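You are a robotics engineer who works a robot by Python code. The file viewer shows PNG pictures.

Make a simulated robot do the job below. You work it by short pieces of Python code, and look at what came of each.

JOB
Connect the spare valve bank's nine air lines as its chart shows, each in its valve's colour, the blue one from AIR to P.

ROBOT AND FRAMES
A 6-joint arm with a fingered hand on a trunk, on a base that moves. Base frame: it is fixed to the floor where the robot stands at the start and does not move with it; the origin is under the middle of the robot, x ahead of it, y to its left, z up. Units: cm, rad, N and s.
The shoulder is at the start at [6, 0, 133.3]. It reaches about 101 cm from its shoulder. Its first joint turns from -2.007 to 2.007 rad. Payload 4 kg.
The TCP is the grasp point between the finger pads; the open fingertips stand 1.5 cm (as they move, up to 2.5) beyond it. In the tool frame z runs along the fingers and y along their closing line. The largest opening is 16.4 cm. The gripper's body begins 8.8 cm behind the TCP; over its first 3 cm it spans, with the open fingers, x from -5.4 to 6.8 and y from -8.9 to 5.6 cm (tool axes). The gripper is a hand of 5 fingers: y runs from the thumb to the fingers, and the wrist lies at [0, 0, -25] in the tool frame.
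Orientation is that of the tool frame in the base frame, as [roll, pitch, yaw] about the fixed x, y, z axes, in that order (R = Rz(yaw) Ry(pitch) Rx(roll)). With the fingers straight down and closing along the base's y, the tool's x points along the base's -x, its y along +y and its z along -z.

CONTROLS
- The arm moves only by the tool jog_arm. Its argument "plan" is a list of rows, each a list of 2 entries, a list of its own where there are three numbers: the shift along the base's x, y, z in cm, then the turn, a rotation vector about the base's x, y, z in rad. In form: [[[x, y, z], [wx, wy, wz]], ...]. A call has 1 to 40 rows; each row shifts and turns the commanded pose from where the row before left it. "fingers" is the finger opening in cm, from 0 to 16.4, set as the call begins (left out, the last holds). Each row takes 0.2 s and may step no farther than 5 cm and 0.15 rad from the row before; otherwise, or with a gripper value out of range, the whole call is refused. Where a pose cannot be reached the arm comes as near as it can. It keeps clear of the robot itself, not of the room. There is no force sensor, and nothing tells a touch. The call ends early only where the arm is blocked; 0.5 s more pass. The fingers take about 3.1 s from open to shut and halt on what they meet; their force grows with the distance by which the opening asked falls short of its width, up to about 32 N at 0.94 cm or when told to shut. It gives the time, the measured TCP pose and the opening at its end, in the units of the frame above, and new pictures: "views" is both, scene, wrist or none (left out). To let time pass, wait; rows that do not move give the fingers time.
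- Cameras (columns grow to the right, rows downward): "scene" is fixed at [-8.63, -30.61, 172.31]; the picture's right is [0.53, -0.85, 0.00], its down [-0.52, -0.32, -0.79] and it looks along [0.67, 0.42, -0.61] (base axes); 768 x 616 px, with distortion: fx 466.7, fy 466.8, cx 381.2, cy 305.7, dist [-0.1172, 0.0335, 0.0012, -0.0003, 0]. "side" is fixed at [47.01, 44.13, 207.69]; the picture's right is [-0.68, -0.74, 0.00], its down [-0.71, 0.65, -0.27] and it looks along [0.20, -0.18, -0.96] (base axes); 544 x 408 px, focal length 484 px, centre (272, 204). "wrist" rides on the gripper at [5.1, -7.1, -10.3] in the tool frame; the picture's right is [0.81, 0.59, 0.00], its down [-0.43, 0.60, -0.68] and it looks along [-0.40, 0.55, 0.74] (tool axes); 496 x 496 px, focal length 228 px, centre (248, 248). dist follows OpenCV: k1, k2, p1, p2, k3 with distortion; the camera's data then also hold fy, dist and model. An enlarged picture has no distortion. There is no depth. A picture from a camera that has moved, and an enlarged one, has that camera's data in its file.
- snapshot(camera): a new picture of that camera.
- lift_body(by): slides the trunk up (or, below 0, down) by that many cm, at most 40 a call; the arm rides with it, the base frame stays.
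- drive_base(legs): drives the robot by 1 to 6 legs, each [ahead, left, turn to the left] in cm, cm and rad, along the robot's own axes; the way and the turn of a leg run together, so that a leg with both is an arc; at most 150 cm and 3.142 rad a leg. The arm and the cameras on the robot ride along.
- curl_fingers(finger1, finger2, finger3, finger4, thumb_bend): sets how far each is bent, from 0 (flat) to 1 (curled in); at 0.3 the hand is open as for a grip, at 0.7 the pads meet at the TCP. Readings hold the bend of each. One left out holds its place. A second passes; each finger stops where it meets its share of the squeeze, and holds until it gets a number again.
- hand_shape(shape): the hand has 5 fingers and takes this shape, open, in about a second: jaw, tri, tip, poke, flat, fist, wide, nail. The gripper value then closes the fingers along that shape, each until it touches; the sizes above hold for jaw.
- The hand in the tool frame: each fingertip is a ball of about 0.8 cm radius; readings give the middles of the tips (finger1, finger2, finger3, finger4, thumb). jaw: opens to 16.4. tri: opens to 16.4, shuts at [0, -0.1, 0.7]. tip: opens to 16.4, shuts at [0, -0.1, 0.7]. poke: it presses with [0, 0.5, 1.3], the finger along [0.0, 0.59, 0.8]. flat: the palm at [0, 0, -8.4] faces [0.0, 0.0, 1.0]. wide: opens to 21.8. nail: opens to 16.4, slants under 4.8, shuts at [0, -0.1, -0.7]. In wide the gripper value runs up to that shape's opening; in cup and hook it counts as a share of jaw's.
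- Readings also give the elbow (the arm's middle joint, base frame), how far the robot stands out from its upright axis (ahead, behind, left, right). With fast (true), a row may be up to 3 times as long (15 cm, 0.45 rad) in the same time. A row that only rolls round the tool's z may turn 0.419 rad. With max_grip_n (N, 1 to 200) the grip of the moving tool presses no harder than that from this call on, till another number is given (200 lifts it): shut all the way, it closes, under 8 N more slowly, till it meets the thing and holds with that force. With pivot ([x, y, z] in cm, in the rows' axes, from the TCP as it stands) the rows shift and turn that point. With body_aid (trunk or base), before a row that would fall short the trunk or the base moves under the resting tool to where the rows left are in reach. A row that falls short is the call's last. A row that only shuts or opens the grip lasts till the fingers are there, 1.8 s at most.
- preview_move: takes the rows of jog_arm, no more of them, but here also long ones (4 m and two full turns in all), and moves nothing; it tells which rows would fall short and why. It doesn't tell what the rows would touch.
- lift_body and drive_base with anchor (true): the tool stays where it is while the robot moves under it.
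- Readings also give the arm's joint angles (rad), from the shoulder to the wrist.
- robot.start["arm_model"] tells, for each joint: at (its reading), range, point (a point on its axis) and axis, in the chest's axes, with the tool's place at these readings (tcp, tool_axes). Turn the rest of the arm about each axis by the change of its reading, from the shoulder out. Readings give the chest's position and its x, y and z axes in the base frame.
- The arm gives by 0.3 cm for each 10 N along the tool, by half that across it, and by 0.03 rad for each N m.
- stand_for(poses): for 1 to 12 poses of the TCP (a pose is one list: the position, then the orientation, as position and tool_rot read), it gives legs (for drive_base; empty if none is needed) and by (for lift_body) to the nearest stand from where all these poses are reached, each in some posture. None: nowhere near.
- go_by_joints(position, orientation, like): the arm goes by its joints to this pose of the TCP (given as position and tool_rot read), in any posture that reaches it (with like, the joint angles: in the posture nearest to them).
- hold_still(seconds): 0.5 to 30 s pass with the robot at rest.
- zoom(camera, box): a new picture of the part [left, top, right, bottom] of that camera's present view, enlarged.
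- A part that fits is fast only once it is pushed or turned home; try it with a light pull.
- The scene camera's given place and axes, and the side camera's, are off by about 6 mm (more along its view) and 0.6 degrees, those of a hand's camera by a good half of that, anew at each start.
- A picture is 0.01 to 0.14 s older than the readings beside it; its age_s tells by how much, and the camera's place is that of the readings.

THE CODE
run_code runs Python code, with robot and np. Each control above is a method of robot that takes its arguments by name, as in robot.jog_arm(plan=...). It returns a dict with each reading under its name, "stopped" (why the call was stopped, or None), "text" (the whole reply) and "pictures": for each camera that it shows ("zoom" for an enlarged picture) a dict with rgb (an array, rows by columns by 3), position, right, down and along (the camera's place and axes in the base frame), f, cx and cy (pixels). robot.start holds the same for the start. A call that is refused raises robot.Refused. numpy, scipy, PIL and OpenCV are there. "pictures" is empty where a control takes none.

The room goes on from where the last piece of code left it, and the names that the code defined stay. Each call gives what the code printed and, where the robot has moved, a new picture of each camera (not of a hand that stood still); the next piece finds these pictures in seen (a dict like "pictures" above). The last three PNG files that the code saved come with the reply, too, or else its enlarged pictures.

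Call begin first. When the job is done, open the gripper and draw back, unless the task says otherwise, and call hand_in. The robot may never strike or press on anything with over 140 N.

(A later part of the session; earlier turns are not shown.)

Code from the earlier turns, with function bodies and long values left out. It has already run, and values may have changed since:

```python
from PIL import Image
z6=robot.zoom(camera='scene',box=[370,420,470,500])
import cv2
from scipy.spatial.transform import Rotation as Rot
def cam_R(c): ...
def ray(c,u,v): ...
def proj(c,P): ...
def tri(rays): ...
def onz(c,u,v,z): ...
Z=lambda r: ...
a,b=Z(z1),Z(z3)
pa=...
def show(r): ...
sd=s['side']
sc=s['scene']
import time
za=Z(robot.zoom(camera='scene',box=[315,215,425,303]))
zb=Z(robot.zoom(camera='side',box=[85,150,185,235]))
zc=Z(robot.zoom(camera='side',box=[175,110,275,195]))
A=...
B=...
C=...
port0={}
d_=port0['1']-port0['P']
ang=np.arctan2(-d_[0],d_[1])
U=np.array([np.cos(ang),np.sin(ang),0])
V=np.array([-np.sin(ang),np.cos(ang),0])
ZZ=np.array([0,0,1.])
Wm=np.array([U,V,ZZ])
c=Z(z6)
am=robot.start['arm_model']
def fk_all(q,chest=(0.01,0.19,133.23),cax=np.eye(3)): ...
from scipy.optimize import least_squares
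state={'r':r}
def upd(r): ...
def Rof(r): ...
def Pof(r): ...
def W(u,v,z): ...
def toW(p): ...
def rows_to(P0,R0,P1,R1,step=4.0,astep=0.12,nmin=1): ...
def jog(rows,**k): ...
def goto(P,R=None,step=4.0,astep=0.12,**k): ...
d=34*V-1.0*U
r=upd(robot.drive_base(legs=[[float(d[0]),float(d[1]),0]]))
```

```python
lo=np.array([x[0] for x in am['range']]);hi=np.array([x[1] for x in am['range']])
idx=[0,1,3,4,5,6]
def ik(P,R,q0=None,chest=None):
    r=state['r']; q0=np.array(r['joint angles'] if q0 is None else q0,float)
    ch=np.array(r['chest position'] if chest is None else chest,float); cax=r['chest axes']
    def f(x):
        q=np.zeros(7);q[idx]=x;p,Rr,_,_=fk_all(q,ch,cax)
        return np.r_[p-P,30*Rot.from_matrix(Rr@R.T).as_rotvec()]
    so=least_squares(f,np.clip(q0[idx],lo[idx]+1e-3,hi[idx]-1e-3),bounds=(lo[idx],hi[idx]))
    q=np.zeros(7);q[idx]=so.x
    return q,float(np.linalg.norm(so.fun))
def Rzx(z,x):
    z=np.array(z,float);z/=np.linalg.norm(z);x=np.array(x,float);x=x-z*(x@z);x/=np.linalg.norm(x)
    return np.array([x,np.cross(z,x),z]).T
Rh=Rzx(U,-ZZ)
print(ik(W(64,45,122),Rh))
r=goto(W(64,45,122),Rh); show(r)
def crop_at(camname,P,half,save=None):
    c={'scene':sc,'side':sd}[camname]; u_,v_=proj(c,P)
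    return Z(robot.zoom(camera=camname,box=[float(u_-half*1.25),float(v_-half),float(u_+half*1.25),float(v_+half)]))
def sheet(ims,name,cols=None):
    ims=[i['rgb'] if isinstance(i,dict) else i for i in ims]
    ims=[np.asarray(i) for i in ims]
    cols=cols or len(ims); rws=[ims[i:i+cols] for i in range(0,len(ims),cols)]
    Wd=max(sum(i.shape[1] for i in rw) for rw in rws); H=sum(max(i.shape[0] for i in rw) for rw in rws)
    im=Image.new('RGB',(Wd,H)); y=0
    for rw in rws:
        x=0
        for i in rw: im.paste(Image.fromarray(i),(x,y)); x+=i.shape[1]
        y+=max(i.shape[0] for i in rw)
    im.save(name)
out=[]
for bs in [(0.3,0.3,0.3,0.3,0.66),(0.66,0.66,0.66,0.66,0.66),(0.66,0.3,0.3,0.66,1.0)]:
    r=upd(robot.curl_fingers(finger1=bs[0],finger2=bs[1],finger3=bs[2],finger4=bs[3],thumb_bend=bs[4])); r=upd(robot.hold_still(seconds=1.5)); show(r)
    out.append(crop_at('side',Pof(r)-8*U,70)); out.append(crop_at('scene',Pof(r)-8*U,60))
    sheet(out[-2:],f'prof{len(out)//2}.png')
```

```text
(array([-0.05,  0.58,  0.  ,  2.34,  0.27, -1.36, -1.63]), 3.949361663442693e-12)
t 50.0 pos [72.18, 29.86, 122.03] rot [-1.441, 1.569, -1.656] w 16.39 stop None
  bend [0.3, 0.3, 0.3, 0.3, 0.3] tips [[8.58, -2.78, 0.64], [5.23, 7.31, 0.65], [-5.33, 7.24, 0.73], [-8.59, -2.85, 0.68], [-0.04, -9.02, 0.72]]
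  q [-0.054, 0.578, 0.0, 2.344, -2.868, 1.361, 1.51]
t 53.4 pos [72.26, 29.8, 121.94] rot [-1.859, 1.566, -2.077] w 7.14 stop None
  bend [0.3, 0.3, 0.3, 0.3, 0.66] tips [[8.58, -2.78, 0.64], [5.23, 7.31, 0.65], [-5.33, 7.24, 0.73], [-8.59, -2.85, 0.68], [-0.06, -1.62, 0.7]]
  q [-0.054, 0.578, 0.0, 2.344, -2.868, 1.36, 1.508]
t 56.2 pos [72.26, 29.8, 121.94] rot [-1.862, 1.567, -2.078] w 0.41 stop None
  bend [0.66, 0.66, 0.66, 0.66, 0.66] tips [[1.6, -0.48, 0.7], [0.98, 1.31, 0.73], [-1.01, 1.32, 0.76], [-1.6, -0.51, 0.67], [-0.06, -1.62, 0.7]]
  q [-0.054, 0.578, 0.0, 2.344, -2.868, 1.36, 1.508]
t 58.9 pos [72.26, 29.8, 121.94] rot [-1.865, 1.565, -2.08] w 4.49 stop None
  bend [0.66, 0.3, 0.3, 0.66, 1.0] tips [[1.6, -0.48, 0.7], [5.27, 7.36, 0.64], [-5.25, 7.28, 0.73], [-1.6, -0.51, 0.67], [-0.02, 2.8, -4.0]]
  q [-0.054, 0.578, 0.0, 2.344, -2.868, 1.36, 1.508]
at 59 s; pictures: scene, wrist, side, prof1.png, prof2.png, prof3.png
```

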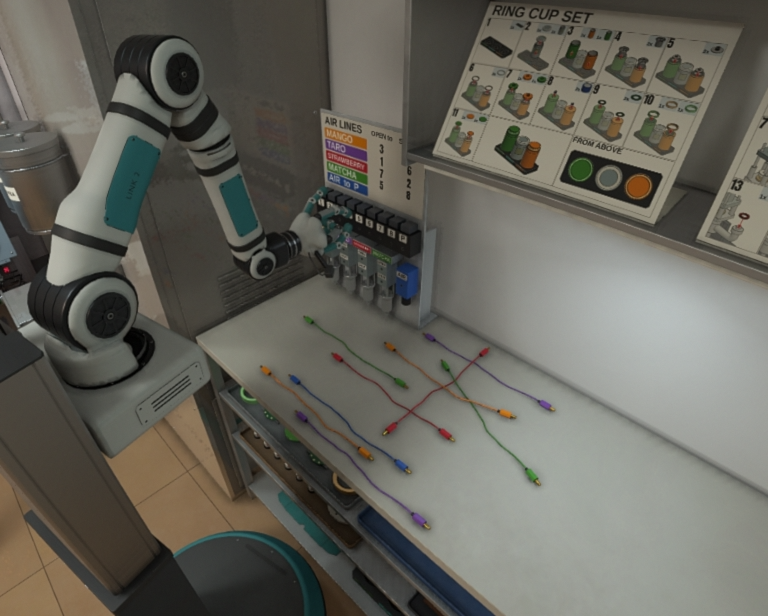

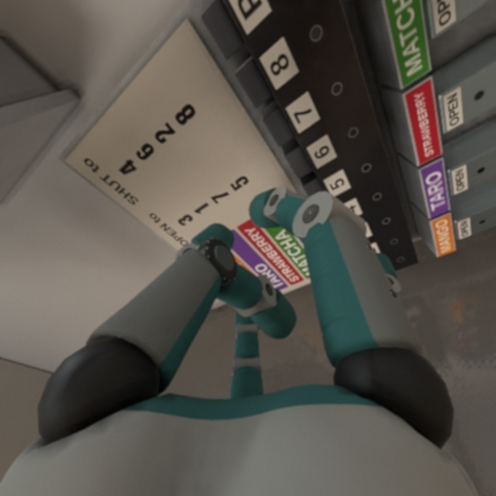

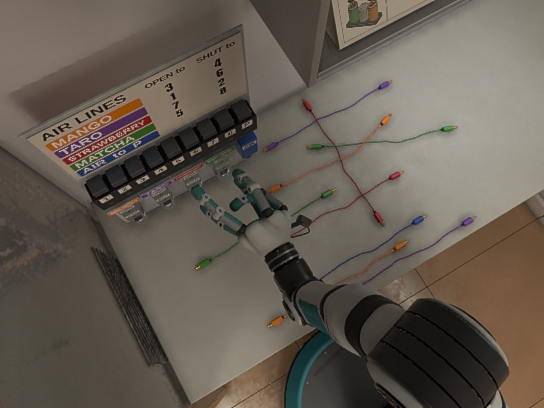

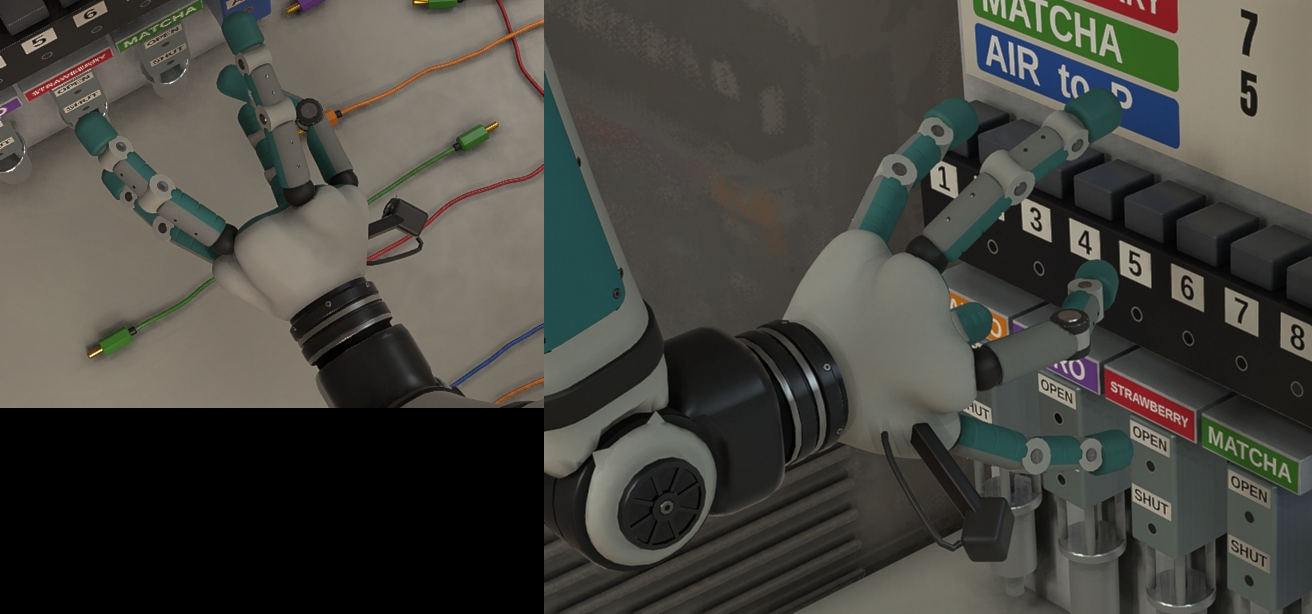

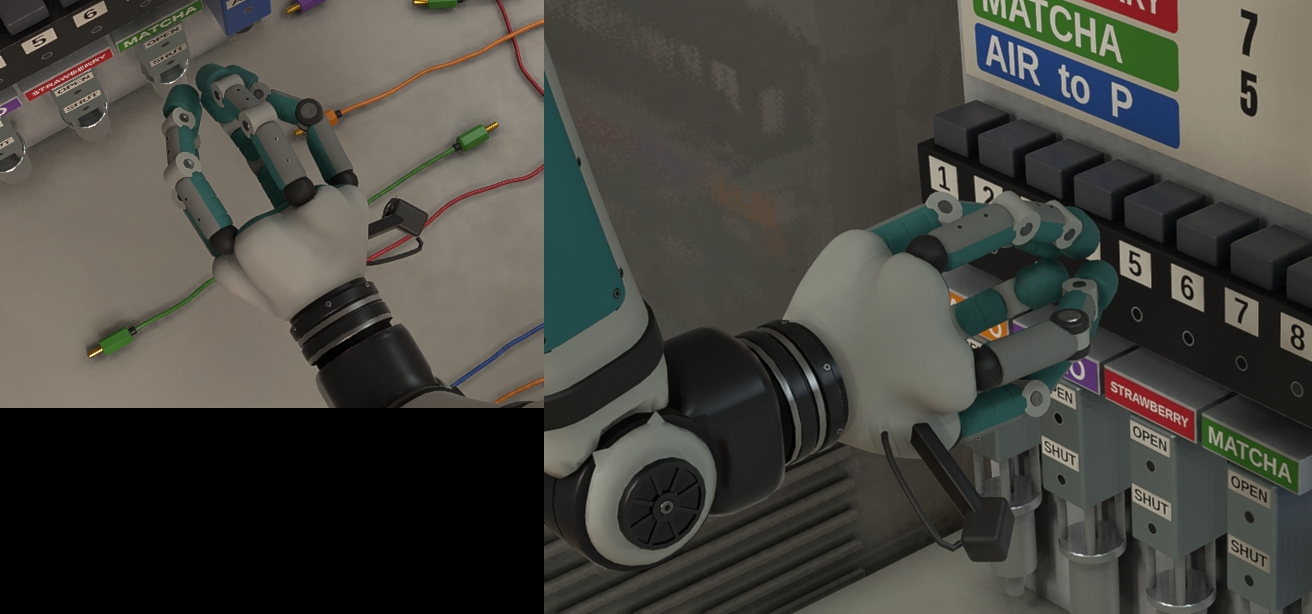

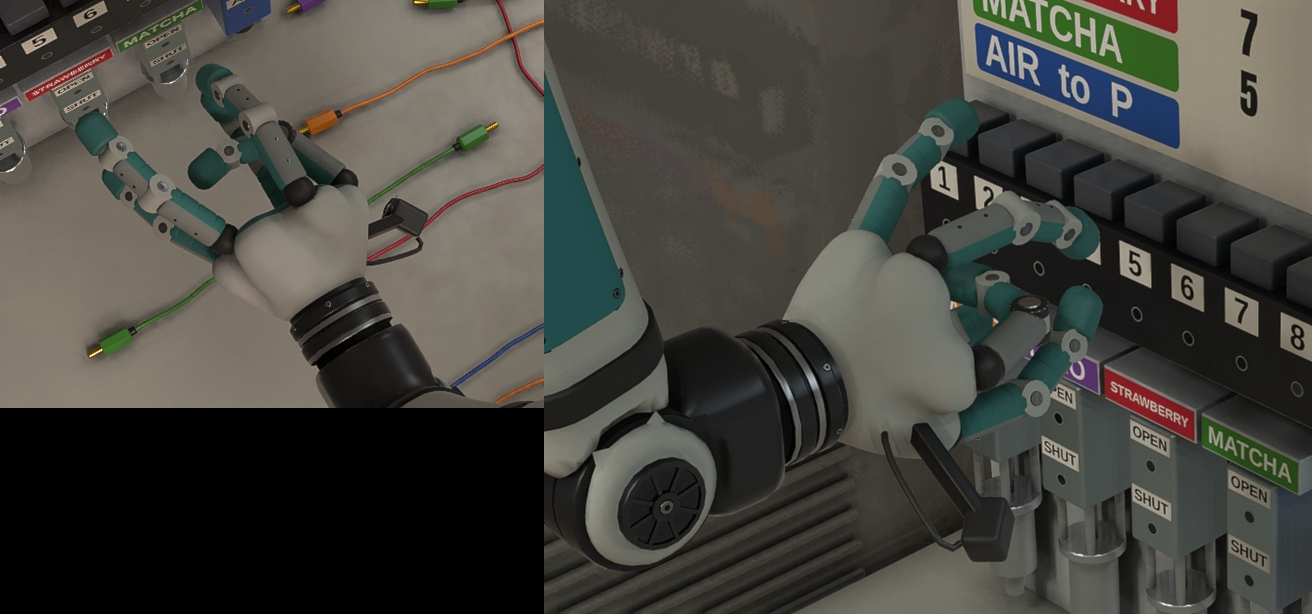

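```python
def curl(f1=None,f2=None,f3=None,f4=None,th=None,wait=0):
    k={n:float(v) for n,v in zip(['finger1','finger2','finger3','finger4','thumb_bend'],[f1,f2,f3,f4,th]) if v is not None}
    r=upd(robot.curl_fingers(**k))
    if wait: r=upd(robot.hold_still(seconds=wait))
    return r
r=curl(0.55,1.0,1.0,0.55,1.0,wait=2.5); show(r)
o1=[crop_at('side',Pof(r)-6*U,50),crop_at('scene',Pof(r)-6*U,45)]
r=goto(W(55,45,122)); 
PHI=np.radians(42)
def Rgrip(a,phi=PHI,up=ZZ):
    a=np.array(a,float);a/=np.linalg.norm(a); up=np.array(up,float); up=up-a*(up@a); up/=np.linalg.norm(up)
    z=a*np.cos(phi)-up*np.sin(phi); y=-a*np.sin(phi)-up*np.cos(phi)
    return np.array([np.cross(y,z),y,z]).T
for k in ['1','5','P','MS','GS','AIR']:
    for dz in [0,12,-15]:
        print(k,dz,ik(port0[k]-2*U,Rgrip(U),q0=[0,0.8,0,1.2,0,0.3,0],chest=np.array(r['chest position'])+[0,0,dz]))
sheet(o1,'o1.png')
```

```text
t 62.6 pos [72.26, 29.8, 121.94] rot [-1.863, 1.566, -2.078] w 5.7 stop None
  bend [0.55, 0.83, 0.82, 0.55, 1.0] tips [[3.7, -1.24, 0.69], [0.43, -1.31, -1.66], [-0.48, -1.16, -1.62], [-3.72, -1.2, 0.69], [0.0, 2.87, -4.12]]
  q [-0.054, 0.578, 0.0, 2.344, -2.868, 1.36, 1.508]
1 0 (array([-0.37,  0.85,  0.  ,  1.5 , -1.47,  0.43, -1.26]), 1.1154786073645684e-14)
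1 12 (array([-0.37,  1.09,  0.  ,  1.4 , -1.79,  0.44, -0.91]), 5.206798218885382e-14)
1 -15 (array([-0.37,  0.61,  0.  ,  1.48, -0.99,  0.52, -1.8 ]), 2.0539473717482732e-14)
5 0 (array([-0.12,  0.69,  0.  ,  1.79, -2.12,  0.29, -0.77]), 5.333536529033207e-14)
5 12 (array([-0.12,  0.96,  0.  ,  1.7 , -2.48,  0.41, -0.39]), 5.1079227356926114e-14)
5 -15 (array([-0.12,  0.43,  0.  ,  1.77, -1.08,  0.28, -1.85]), 3.500869710387296e-14)
P 0 (array([ 0.17,  0.63,  0.  ,  1.89, -2.86,  0.22, -0.24]), 0.9033693208836311)
P 12 (array([ 0.15,  0.91,  0.  ,  1.79, -2.86,  0.4 , -0.21]), 1.9163308973863986)
P -15 (array([ 0.19,  0.35,  0.  ,  1.87, -0.24,  0.08, -2.89]), 3.624589832116504e-14)
MS 0 (array([-0.35,  1.12,  0.  ,  1.41, -1.87,  0.44, -0.83]), 3.355847118677431e-14)
MS 12 (array([-0.35,  1.42,  0.  ,  1.17, -2.  ,  0.46, -0.69]), 1.1147724157819268e-13)
MS -15 (array([-0.36,  0.81,  0.  ,  1.53, -1.47,  0.42, -1.28]), 7.318887343693878e-14)
GS 0 (array([ 0.04,  0.96,  0.  ,  1.76, -2.83,  0.43, -0.17]), 6.2239797618330026e-12)
GS 12 (array([ 0.04,  1.27,  0.  ,  1.55, -2.86,  0.53, -0.12]), 0.2516906931109376)
GS -15 (array([ 0.04,  0.62,  0.  ,  1.88, -2.53,  0.23, -0.48]), 6.234342155460424e-12)
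AIR 0 (array([ 0.15,  0.9 ,  0.  ,  1.8 , -2.86,  0.39, -0.22]), 1.8793263026334002)
AIR 12 (array([ 0.14,  1.2 ,  0.  ,  1.61, -2.86,  0.5 , -0.19]), 2.4864450589794282)
AIR -15 (array([ 0.18,  0.56,  0.  ,  1.9 , -2.86,  0.16, -0.25]), 0.5301218392687936)
at 64 s; pictures: scene, wrist, side, o1.png
```

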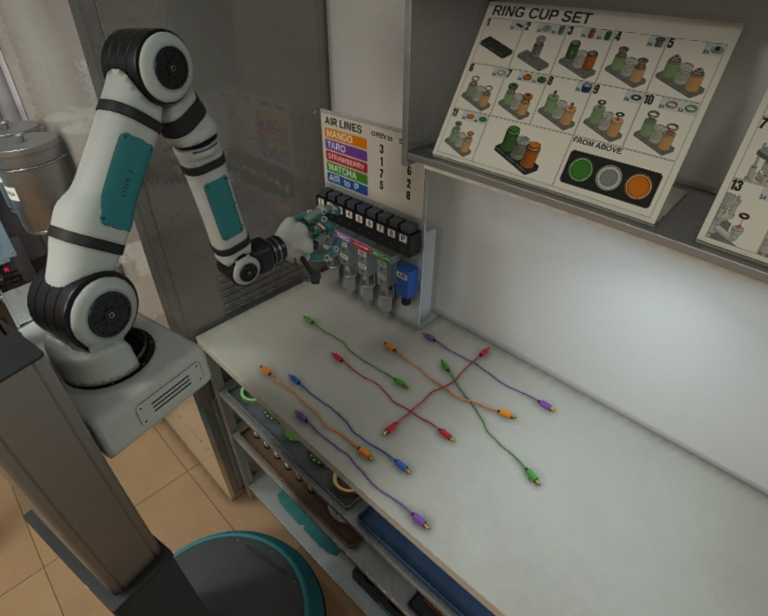

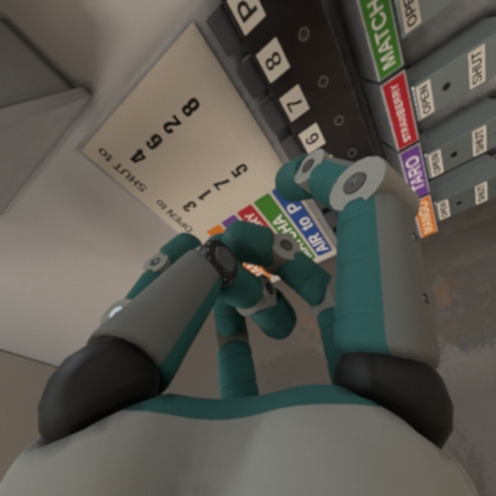

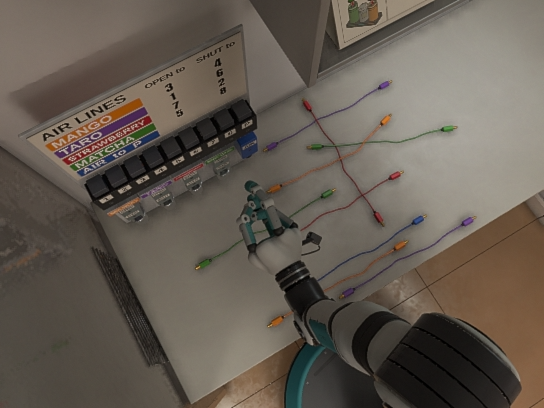

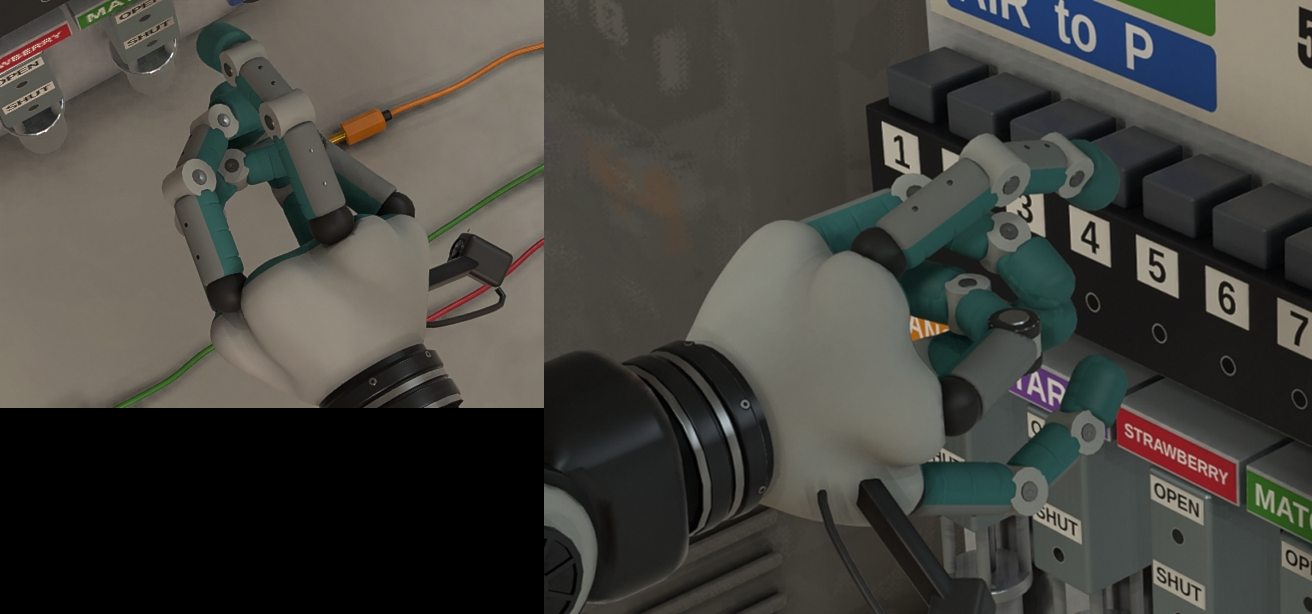

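```python
r=curl(0.5,0.5,0.5,0.5,0.3,wait=2.0)
r=curl(f2=1.0,f3=1.0,wait=2.5); show(r)
ra=r; oa=[crop_at('side',Pof(r)-5*U,45),crop_at('scene',Pof(r)-5*U,40)]
r=curl(th=1.0,wait=2.5); show(r)
r=curl(f1=0.66,f4=0.66,wait=1.5); show(r)
rb=r; ob=[crop_at('side',Pof(r)-5*U,45),crop_at('scene',Pof(r)-5*U,40)]
sheet(oa,'oa.png'); sheet(ob,'ob.png')
```

```text
t 70.7 pos [68.5, 30.77, 122.22] rot [3.075, 1.56, 2.857] w 7.59 stop None
  bend [0.5, 0.85, 0.85, 0.5, 0.31] tips [[4.7, -1.47, 0.66], [0.68, -0.98, -2.46], [-0.53, -1.03, -2.37], [-4.69, -1.52, 0.71], [-0.03, -9.23, 0.56]]
  q [-0.087, 0.532, 0.0, 2.452, -2.836, 1.412, 1.525]
t 74.4 pos [68.5, 30.77, 122.22] rot [3.074, 1.561, 2.857] w 3.6 stop None
  bend [0.5, 0.83, 0.84, 0.5, 0.68] tips [[4.7, -1.47, 0.66], [0.56, -0.16, -2.42], [-0.58, -0.28, -2.5], [-4.69, -1.52, 0.71], [-0.05, 0.22, -0.58]]
  q [-0.087, 0.532, 0.0, 2.452, -2.836, 1.412, 1.525]
t 77.1 pos [68.5, 30.77, 122.22] rot [3.077, 1.56, 2.856] w 0.61 stop None
  bend [0.66, 0.83, 0.84, 0.66, 0.68] tips [[1.55, -0.46, 0.76], [0.56, -0.16, -2.42], [-0.58, -0.28, -2.5], [-1.62, -0.48, 0.76], [-0.05, 0.22, -0.58]]
  q [-0.087, 0.532, 0.0, 2.452, -2.836, 1.412, 1.525]
at 77 s; pictures: scene, wrist, side, oa.png, ob.png
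```

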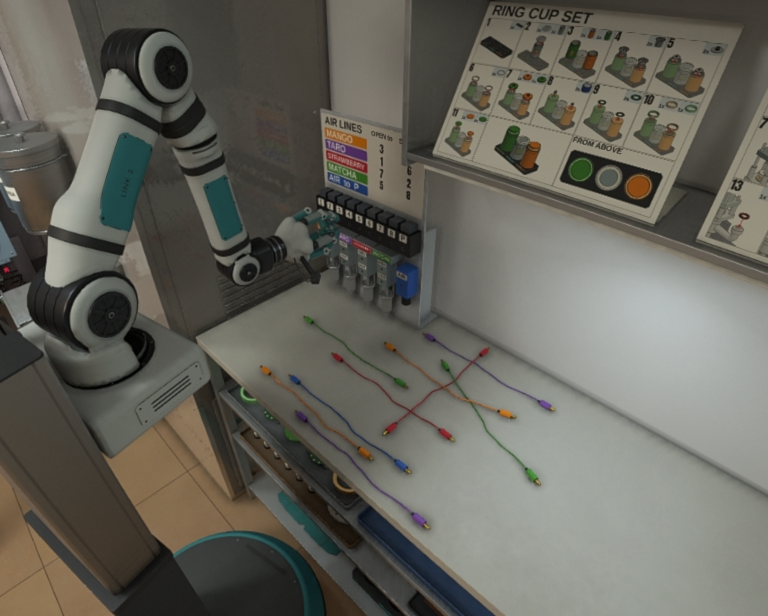

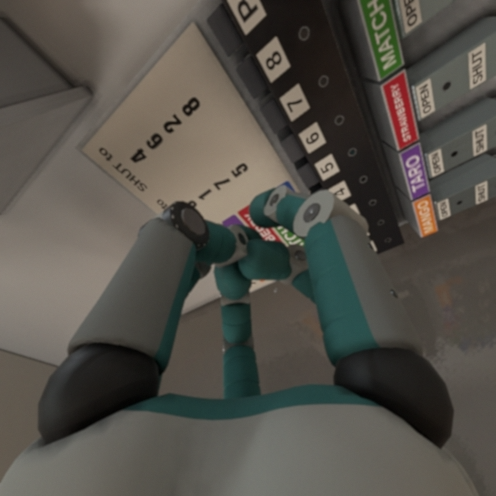

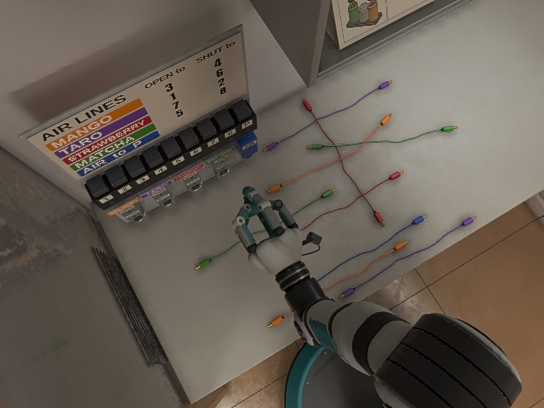

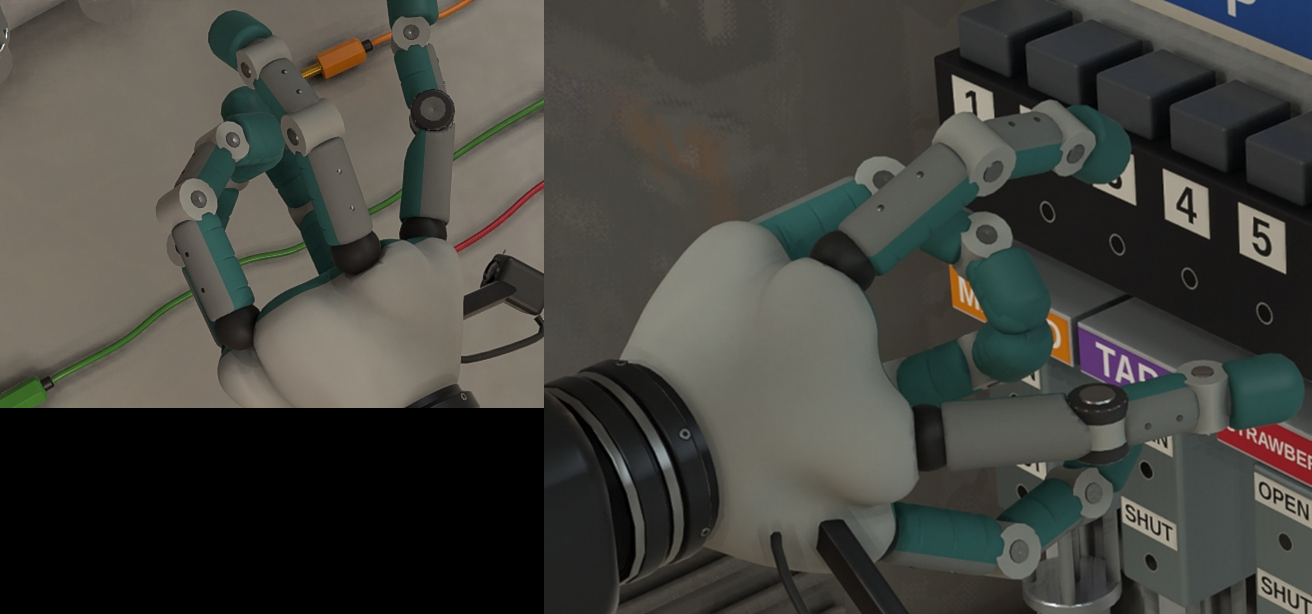

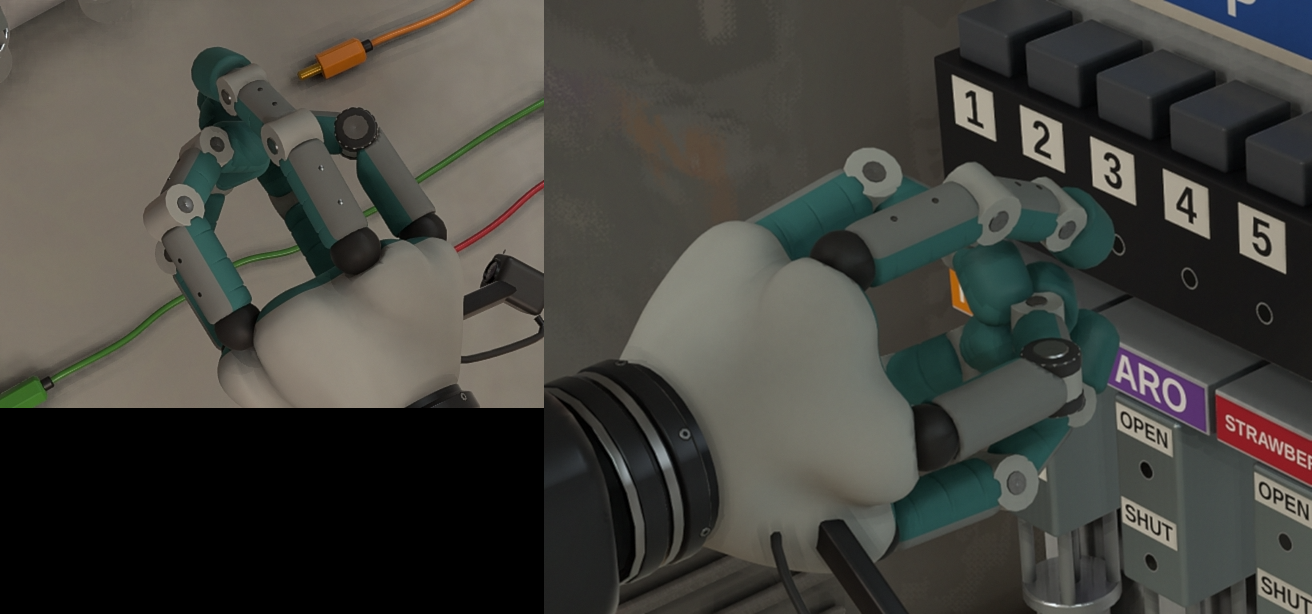

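```python
def tool(r,P): return Rof(r).T@(np.array(P)-Pof(r))
def inplane(c,uv,r,az,off):
    o,d=ray(c,*uv); o=tool(r,o); d=Rof(r).T@d
    e=np.array([np.cos(np.radians(az)),np.sin(np.radians(az)),0]); n=np.array([-e[1],e[0],0])
    if n@o<0: n=-n
    p=o+d*((off-n@o)/(n@d)); return np.array([p@e,p[2]])
print('f3 curled',[inplane(oa[0],p,ra,126,0.9) for p in [(238,325),(198,199),(233,139)]])
print('thumb open',[inplane(oa[0],p,ra,-90,0.9) for p in [(424,228),(431,108),(411,32)]])
print('thumb .68',[inplane(ob[0],p,rb,-90,0.9) for p in [(424,228),(357,130)]])
print('f4 .66',[inplane(ob[1],p,rb,198,0.9) for p in [(843-544,255),(997-544,221),(1067-544,228),(1095-544,235)]])
print('f4 .5',[inplane(oa[1],p,ra,198,0.9) for p in [(843-544,255),(993-544,169),(1075-544,153)]])
print('f1 .66',[inplane(ob[1],p,rb,-18,0.9) for p in [(1017-544,483)]])
print('f3 tri',tool(ra,tri([ray(oa[0],233,139),ray(oa[1],987-544,234)])[0]))
print('thumb k tri',tool(rb,tri([ray(ob[0],357,130),ray(ob[1],1051-544,350)])[0]))
print('thumb k tri',tool(ra,tri([ray(oa[0],431,108),ray(oa[1],1098-544,398)])[0]),tool(ra,tri([ray(oa[0],411,32),ray(oa[1],1208-544,372)])[0]))
```

```text
f3 curled [array([ 5.38, -9.35]), array([ 3.97, -4.12]), array([ 0.84, -2.2 ])]
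thumb open [array([ 4.61, -9.09]), array([ 7.39, -4.98]), array([ 8.33, -1.81])]
thumb .68 [array([ 4.64, -9.07]), array([ 4.37, -4.27])]
f4 .66 [array([ 4.76, -9.63]), array([ 3.62, -3.81]), array([ 2.12, -0.81]), array([1.31, 0.48])]
f4 .5 [array([ 4.78, -9.66]), array([ 5.79, -4.36]), array([ 5.11, -1.1 ])]
f1 .66 [array([ 5.77, -4.29])]
f3 tri [-1.51  0.23 -2.38]
thumb k tri [ 0.01 -4.49 -4.08]
thumb k tri [ 0.09 -7.51 -4.84] [ 0.15 -8.52 -1.56]
at 77 s; pictures: none, as the robot has not moved
```

```python
r=curl(0.5,0.45,0.45,0.5,0.3,wait=2.0)
r=curl(th=1.0,wait=2.5)
r=curl(f2=0.83,f3=0.83,wait=2.0); show(r)
PHI=np.radians(48)
def Rgrip(a,roll=0.0,phi=None):
    phi=PHI if phi is None else phi
    a=np.array(a,float);a/=np.linalg.norm(a); up=ZZ-a*(ZZ@a); up/=np.linalg.norm(up)
    up=Rot.from_rotvec(-a*roll).as_matrix()@up   # roll>0: wrist goes to the left
    z=a*np.cos(phi)-up*np.sin(phi); y=-a*np.sin(phi)-up*np.cos(phi)
    return np.array([np.cross(y,z),y,z]).T
def simpath(poses,q0=None,P0=None,R0=None,verbose=True):
    r=state['r']; q=np.array(r['joint angles'] if q0 is None else q0,float); P=Pof(r) if P0 is None else P0; R=Rof(r) if R0 is None else R0
    worst=0;mj=0;mn6=9
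    for P1,R1 in poses:
        for dp,rv in rows_to(P,R,P1,R1,2.5,0.08):
            P=P+dp;R=Rot.from_rotvec(rv).as_matrix()@R
            qn,e=ik(P,R,q); worst=max(worst,e); mj=max(mj,np.abs(qn-q).max()); q=qn; mn6=min(mn6,abs(q[5]))
        if verbose: print('  q',q,'worst %.2f maxstep %.2f min|q6| %.2f'%(worst,mj,mn6))
    return q,worst,mj
print(toW(Rgrip(U,0.3)[:,2]))
path=[(W(62,52,120),Rzx(U*0.8-V*0.45-ZZ*0.4,-ZZ)),(W(64,54,116),Rgrip(U,0.3))]
simpath(path)
for k in ['1','5','P','MS','SS','GS','AIR']:
    print(k,[ik(port0[k]-2*U,Rgrip(U,ro),q0=[0,0.8,0,1.2,-1.5,0.5,-1.5])[0][4:] for ro in [0,0.2,0.4]])
pl={'g1':[(204,264),(328,193)],'r1':[(275,245),(396,175)],'r2':[(308,104),(378,218)],'o2':[(275,189),(385,120)],'g2':[(316,147),(450,129)],'p2':[(272,147),(384,85)],'b':[(297,293),(418,219)],'o1':[(277,321),(401,245)],'p1':[(347,293),(468,221)]}
for k,v_ in pl.items(): print(k,[toW(onz(sd,*p,84.6))[:2] for p in v_])
```

```text
t 87.2 pos [68.5, 30.77, 122.22] rot [3.074, 1.56, 2.857] w 6.36 stop None
  bend [0.5, 0.77, 0.78, 0.5, 1.0] tips [[4.63, -1.47, 0.7], [0.47, -0.66, -0.57], [-0.49, -0.83, -0.72], [-4.61, -1.49, 0.69], [-0.02, 2.8, -3.96]]
  q [-0.087, 0.532, 0.0, 2.452, -2.836, 1.412, 1.525]
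[ 0.67 -0.22 -0.71]
  q [-0.43  0.53  0.    2.04 -1.68  1.01  0.94] worst 0.00 maxstep 0.13 min|q6| 1.01
  q [-0.31  0.49  0.    1.96 -1.41  0.56 -1.53] worst 0.00 maxstep 0.13 min|q6| 0.56
1 [array([-1.09,  0.42, -1.64]), array([-1.07,  0.62, -1.78]), array([-1.08,  0.81, -1.89])]
5 [array([-1.52,  0.21, -1.38]), array([-1.4 ,  0.41, -1.59]), array([-1.37,  0.59, -1.71])]
P [array([-2.86,  0.06, -0.26]), array([-1.84,  0.22, -1.36]), array([-1.74,  0.41, -1.54])]
MS [array([-1.53,  0.36, -1.19]), array([-1.32,  0.55, -1.49]), array([-1.24,  0.74, -1.69])]
SS [array([-2.32,  0.28, -0.57]), array([-1.87,  0.41, -1.09]), array([-1.66,  0.58, -1.37])]
GS [array([-2.72,  0.27, -0.29]), array([-2.17,  0.37, -0.9 ]), array([-1.9 ,  0.52, -1.23])]
AIR [array([-0.13, -0.23, -3.  ]), array([-2.41,  0.32, -0.77]), array([-2.09,  0.47, -1.15])]
g1 [array([60.72, 59.25]), array([61.01, 21.86])]
r1 [array([55.92, 41.08]), array([56.17,  3.37])]
r2 [array([85.96, 13.  ]), array([48.64, 14.11])]
o2 [array([69.01, 33.5 ]), array([71.1 , -2.98])]
g2 [array([73.8 , 17.79]), array([ 59.87, -17.03])]
p2 [array([79.81, 28.2 ]), array([80.27, -8.73])]
b [array([42.57, 42.42]), array([43.18,  5.18])]
o1 [array([39.16, 50.21]), array([39.67, 12.91])]
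p1 [array([36.29, 31.54]), array([36.2 , -5.84])]
at 87 s; pictures: scene, wrist, side
```

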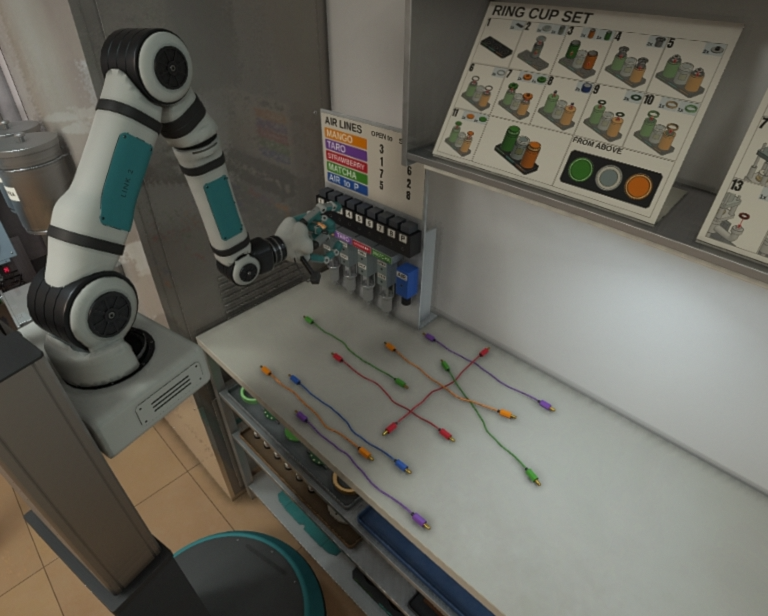

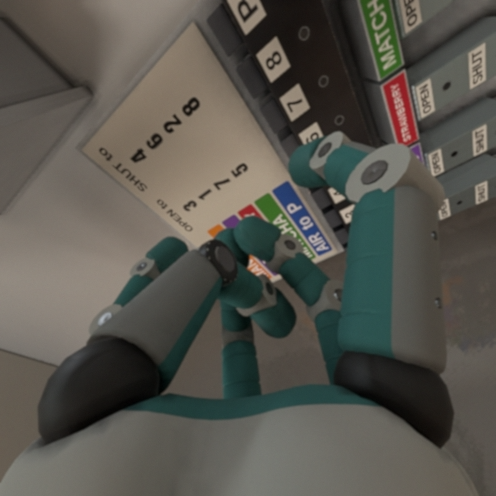

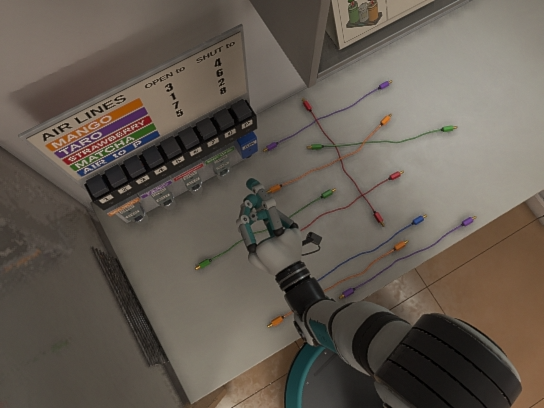

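```python
r=curl(f2=1.0,f3=1.0,wait=2.0); show(r)
for P_,R_ in path: r=goto(P_,R_,step=3,astep=0.1)
show(r)
r=goto(W(68,54,108),Rgrip(U,0.3)); show(r); print(toW(Pof(r)))
def snapw():
    return robot.snapshot(camera='wrist')['pictures']['wrist']
w=snapw()
im=w['rgb'].copy()
for k,p in port0.items():
    u_,v_=proj(w,p); cv2.circle(im,(int(u_),int(v_)),2,(255,255,0),-1)
sheet([cv2.resize(im,None,fx=1.6,fy=1.6,interpolation=cv2.INTER_CUBIC)],'w.png')
```

```text
t 90.4 pos [68.5, 30.77, 122.22] rot [3.075, 1.56, 2.858] w 6.38 stop None
  bend [0.5, 0.82, 0.83, 0.5, 1.0] tips [[4.63, -1.47, 0.7], [0.43, -1.46, -1.53], [-0.45, -1.59, -1.76], [-4.61, -1.49, 0.69], [-0.02, 2.8, -3.96]]
  q [-0.087, 0.532, 0.0, 2.452, -2.836, 1.412, 1.525]
t 97.3 pos [74.13, 38.69, 115.95] rot [-2.411, -0.303, -1.788] w 6.39 stop None
  bend [0.5, 0.86, 0.87, 0.5, 1.0] tips [[4.73, -1.52, 0.67], [0.54, -1.55, -2.35], [-0.48, -1.79, -2.53], [-4.61, -1.49, 0.69], [-0.02, 2.8, -3.96]]
  q [-0.302, 0.483, 0.0, 1.976, -1.415, 0.559, -1.524]
t 98.5 pos [78.13, 38.07, 108.3] rot [-2.407, -0.3, -1.793] w 6.42 stop None
  bend [0.5, 0.86, 0.87, 0.5, 1.0] tips [[4.73, -1.52, 0.67], [0.54, -1.55, -2.35], [-0.48, -1.79, -2.53], [-4.61, -1.49, 0.69], [-0.02, 2.8, -3.96]]
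  q [-0.267, 0.716, 0.0, 1.829, -1.587, 0.532, -1.351]
[ 67.96  54.17 108.3 ]
at 99 s; pictures: scene, wrist, side, w.png
```

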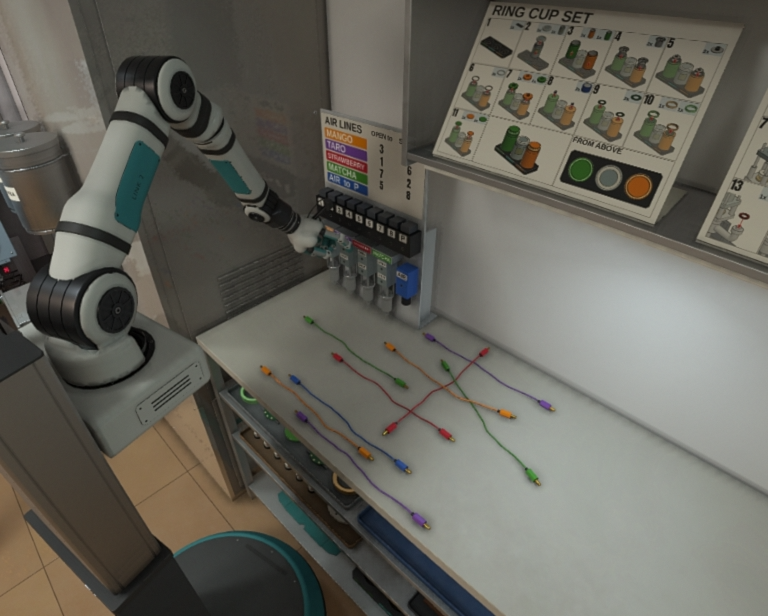

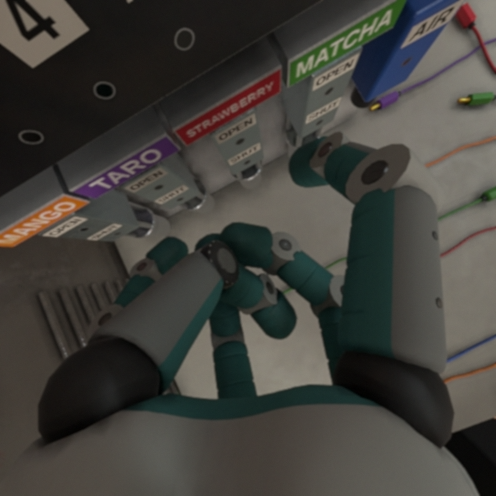

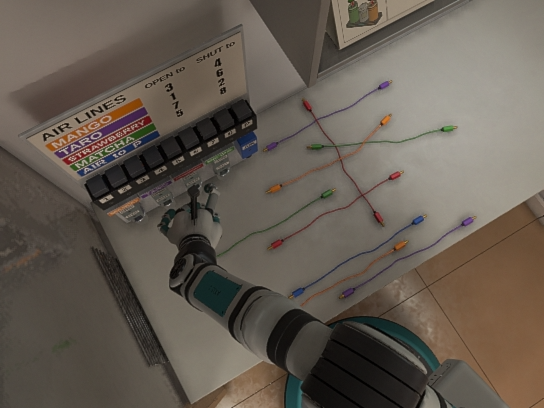

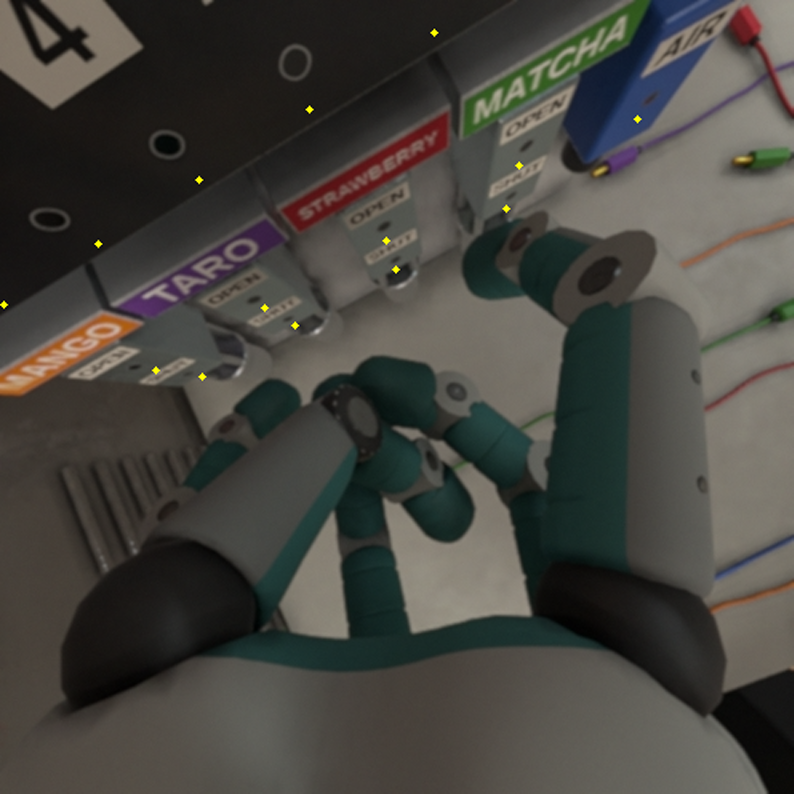

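```python
man={'5':(295,62),'4':(167,144),'3':(49,219),'SO':(386,226),'GO':(527,146),'AIR':(650,99),'TO':(254,298)}
names=list(port0)
# ideal bank model in (v,z) about port 5
def bankfit(x): 
    Rb=Rot.from_rotvec(x[3:6]).as_matrix(); return {k:port0['5']+x[:3]+Rb@(port0[k]-port0['5']) for k in names}
so=least_squares(lambda x:np.r_[np.concatenate([proj(w,bankfit(x)[k])-(np.array(p)+.5)/1.6 for k,p in man.items()]),x[3:]*200],np.zeros(6))
print(so.x,so.fun); port1=bankfit(so.x)
def zoomP(cam,c,P,rad):
    # zoom around world point P, radius rad cm (c: full-view camera data)
    u_,v_=proj(c,P); dep=(np.array(P)-c['position'])@c['along']
    H,Wd=c['rgb'].shape[:2]
    h=max(rad*c['f']/dep*1.15,H/12.0); asp=Wd/H
    u_=np.clip(u_,h*asp,Wd-h*asp); v_=np.clip(v_,h,H-h)
    return Z(robot.zoom(camera=cam,box=[float(u_-h*asp),float(v_-h),float(u_+h*asp),float(v_+h)]))
def projN(c,Ps):
    q=(np.array(Ps)-c['position'])@cam_R(c).T
    return np.stack([c['cx']+c['f']*q[...,0]/q[...,2],c['cy']+c['f']*q[...,1]/q[...,2]],-1)
def rectify(c,P,e1,e2,half,ppc=60):
    n=int(half*ppc); g=np.arange(-n,n+1)/ppc
    Ps=np.array(P)+g[None,:,None]*e1+g[:,None,None]*e2
    m=(projN(c,Ps)-0.5).astype(np.float32)
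    return cv2.remap(c['rgb'],m[...,0],m[...,1],cv2.INTER_LINEAR)
def findhole(c,P,search=0.8,ppc=60):
    im=rectify(c,P,-V,-ZZ,search+0.55,ppc); g=im.astype(np.float32).mean(2)
    n=int(0.5*ppc); yy,xx=np.mgrid[-n:n+1,-n:n+1]/ppc; rr=np.hypot(xx,yy)
    T=np.exp(-((rr-0.335)/0.045)**2)*1.0-0.6/(1+np.exp((rr-0.28)/0.02)); T=T.astype(np.float32)
    s_=cv2.matchTemplate(g,T,cv2.TM_CCOEFF_NORMED); _,mx,_,(x,y)=cv2.minMaxLoc(s_)
    fx,fy=float(x),float(y)
    if 0<x<s_.shape[1]-1 and 0<y<s_.shape[0]-1:
        fx+=0.5*(s_[y,x-1]-s_[y,x+1])/(s_[y,x-1]-2*mx+s_[y,x+1]); fy+=0.5*(s_[y-1,x]-s_[y+1,x])/(s_[y-1,x]-2*mx+s_[y+1,x])
    N=(im.shape[0]-1)/2; Q=np.array(P)-V*(fx+n-N)/ppc-ZZ*(fy+n-N)/ppc
    im=im.copy(); cv2.circle(im,(int(round(fx+n)),int(round(fy+n))),1,(255,0,0),-1)
    return Q,mx,im
ims=[]
t0=time.time()
for k in ['3','4','5','TO','SO','SS','GO','AIR']:
    z=zoomP('wrist',w,port1[k],1.5); Q,mx,im=findhole(z,port1[k]); ims.append(im); print(k,toW(Q-port1[k]),round(mx,2))
print(time.time()-t0)
sheet(ims,'h.png',4)
```

```text
[-0.06 -0.14  1.45  0.01 -0.   -0.  ] [-0.26 -0.07 -0.3  -0.04  1.48 -0.38 -1.91  0.77 -0.01 -0.31  1.44 -0.47 -1.16  0.98  1.44 -0.51 -0.12]
3 [-0.   -0.01 -0.01] 0.43
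4 [-0.    0.06 -0.04] 0.45
5 [-0.   -0.05 -0.01] 0.4
TO [ 0.    0.04 -0.09] 0.3
SO [0.   0.03 0.01] 0.31
SS [ 0.   -0.18  0.06] 0.41
GO [0.   0.11 0.01] 0.39
AIR [0.   0.21 0.09] 0.54
4.113169431686401
at 99 s; pictures: h.png
```

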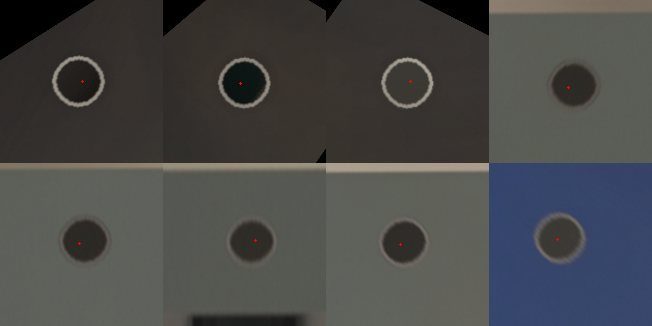

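```python
def findhole(c,P,search=0.8,ppc=60,upper=None):
    upper=(P[2]>108) if upper is None else upper
    im=rectify(c,P,-V,-ZZ,search+0.6,ppc); g=im.astype(np.float32).mean(2)
    n=int(0.55*ppc); yy,xx=np.mgrid[-n:n+1,-n:n+1]/ppc; rr=np.hypot(xx,yy)
    ring=np.exp(-((rr-0.39)/0.045)**2); disk=1/(1+np.exp((rr-0.355)/0.02))
    T=(ring-0.15*disk if upper else 0.3*ring-disk).astype(np.float32)
    s_=cv2.matchTemplate(g,T,cv2.TM_CCOEFF_NORMED); _,mx,_,(x,y)=cv2.minMaxLoc(s_)
    fx,fy=float(x),float(y)
    if 0<x<s_.shape[1]-1 and 0<y<s_.shape[0]-1:
        fx+=0.5*(s_[y,x-1]-s_[y,x+1])/(s_[y,x-1]-2*mx+s_[y,x+1]); fy+=0.5*(s_[y-1,x]-s_[y+1,x])/(s_[y-1,x]-2*mx+s_[y+1,x])
    N=(im.shape[0]-1)/2; Q=np.array(P)-V*(fx+n-N)/ppc-ZZ*(fy+n-N)/ppc
    im=im.copy(); cv2.circle(im,(int(round(fx+n)),int(round(fy+n))),1,(255,0,0),-1)
    return Q,mx,im
def ndir(c,Q):
    q=cam_R(c)@(np.array(Q)-c['position']); return q[:2]/q[2]
wobs=[]
def collect():
    r=state['r']; w=snapw(); got=[]
    for k in names:
        u_,v_=proj(w,port1[k]); dep=(port1[k]-w['position'])@w['along']
        if dep<3 or not(12<u_<484 and 12<v_<330): continue
        z=zoomP('wrist',w,port1[k],1.5); Q,mx,im=findhole(z,port1[k])
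        if mx>0.75: wobs.append((k,np.array(w['position']),cam_R(w),ndir(z,Q),len(poses_c))); got.append((k,round(mx,2)))
    poses_c.append(r); print(toW(Pof(r)),got)
poses_c=[]
collect()
for P_,a_,ro,ph in [(W(64,60,104),U,0.2,30),(W(64,44,102),U,0.4,25),(W(60,50,112),U*0.9-V*0.3,0.3,20),(W(66,46,113),U,0.5,48),(W(66,63,114),U,0.1,48)]:
    R_=Rgrip(a_,ro,np.radians(ph)); q_,e_,mj=simpath([(P_,R_)])
    if e_<0.05 and mj<0.5: goto(P_,R_,step=3,astep=0.1); upd(robot.hold_still(seconds=0.5)); collect()
sheet([snapw()],'w.png')
```

```text
[ 67.96  54.17 108.3 ] [('3', 0.96), ('4', 0.91), ('5', 0.89), ('MO', 0.93), ('MS', 0.93), ('TO', 0.97), ('TS', 0.98), ('SO', 0.97), ('SS', 0.99), ('GO', 0.98), ('GS', 0.99), ('AIR', 0.83)]
  q [-0.41  0.86  0.    1.95 -2.22  0.84 -0.53] worst 0.00 maxstep 0.22 min|q6| 0.56
[ 63.99  59.93 103.67] [('MO', 0.97), ('MS', 0.99), ('TO', 0.98), ('TS', 0.98), ('SO', 0.98), ('SS', 0.98), ('GS', 0.98)]
  q [-0.12  0.92  0.    2.12 -2.6   1.08 -0.49] worst 0.00 maxstep 0.05 min|q6| 0.87
[ 63.88  44.02 102.07] [('TO', 0.97), ('TS', 0.98), ('SO', 0.98), ('SS', 0.98), ('GO', 0.97), ('GS', 0.98), ('AIR', 0.89)]
  q [-0.42  0.7   0.    2.14 -1.96  1.11 -0.61] worst 0.00 maxstep 0.13 min|q6| 1.08
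[ 60.14  49.97 112.03] [('2', 0.97), ('3', 0.97), ('4', 0.96), ('5', 0.94), ('6', 0.93), ('7', 0.95), ('8', 0.95), ('P', 0.93), ('MO', 0.96), ('MS', 0.97), ('TO', 0.99), ('SO', 0.97), ('SS', 0.96), ('GO', 0.99), ('GS', 0.99), ('AIR', 0.92)]
  q [-0.2   0.57  0.    1.98 -1.61  0.64 -1.5 ] worst 0.00 maxstep 0.18 min|q6| 0.64
[ 65.96  46.07 113.06] [('4', 0.9), ('5', 0.92), ('6', 0.9), ('7', 0.89), ('8', 0.88), ('P', 0.9), ('MS', 0.94), ('TO', 0.98), ('TS', 0.98), ('SO', 0.99), ('SS', 0.99), ('GO', 0.99), ('GS', 0.99), ('AIR', 0.89)]
  q [-0.37  0.6   0.    1.81 -1.33  0.46 -1.43] worst 0.00 maxstep 0.05 min|q6| 0.46
[ 66.    63.06 113.9 ] [('1', 0.95), ('2', 0.89), ('3', 0.89), ('4', 0.88), ('MO', 0.98), ('MS', 0.97), ('TO', 0.98), ('TS', 0.97), ('SO', 0.97), ('SS', 0.97), ('GO', 0.97), ('GS', 0.95)]
at 109 s; pictures: scene, wrist, side, w.png
```

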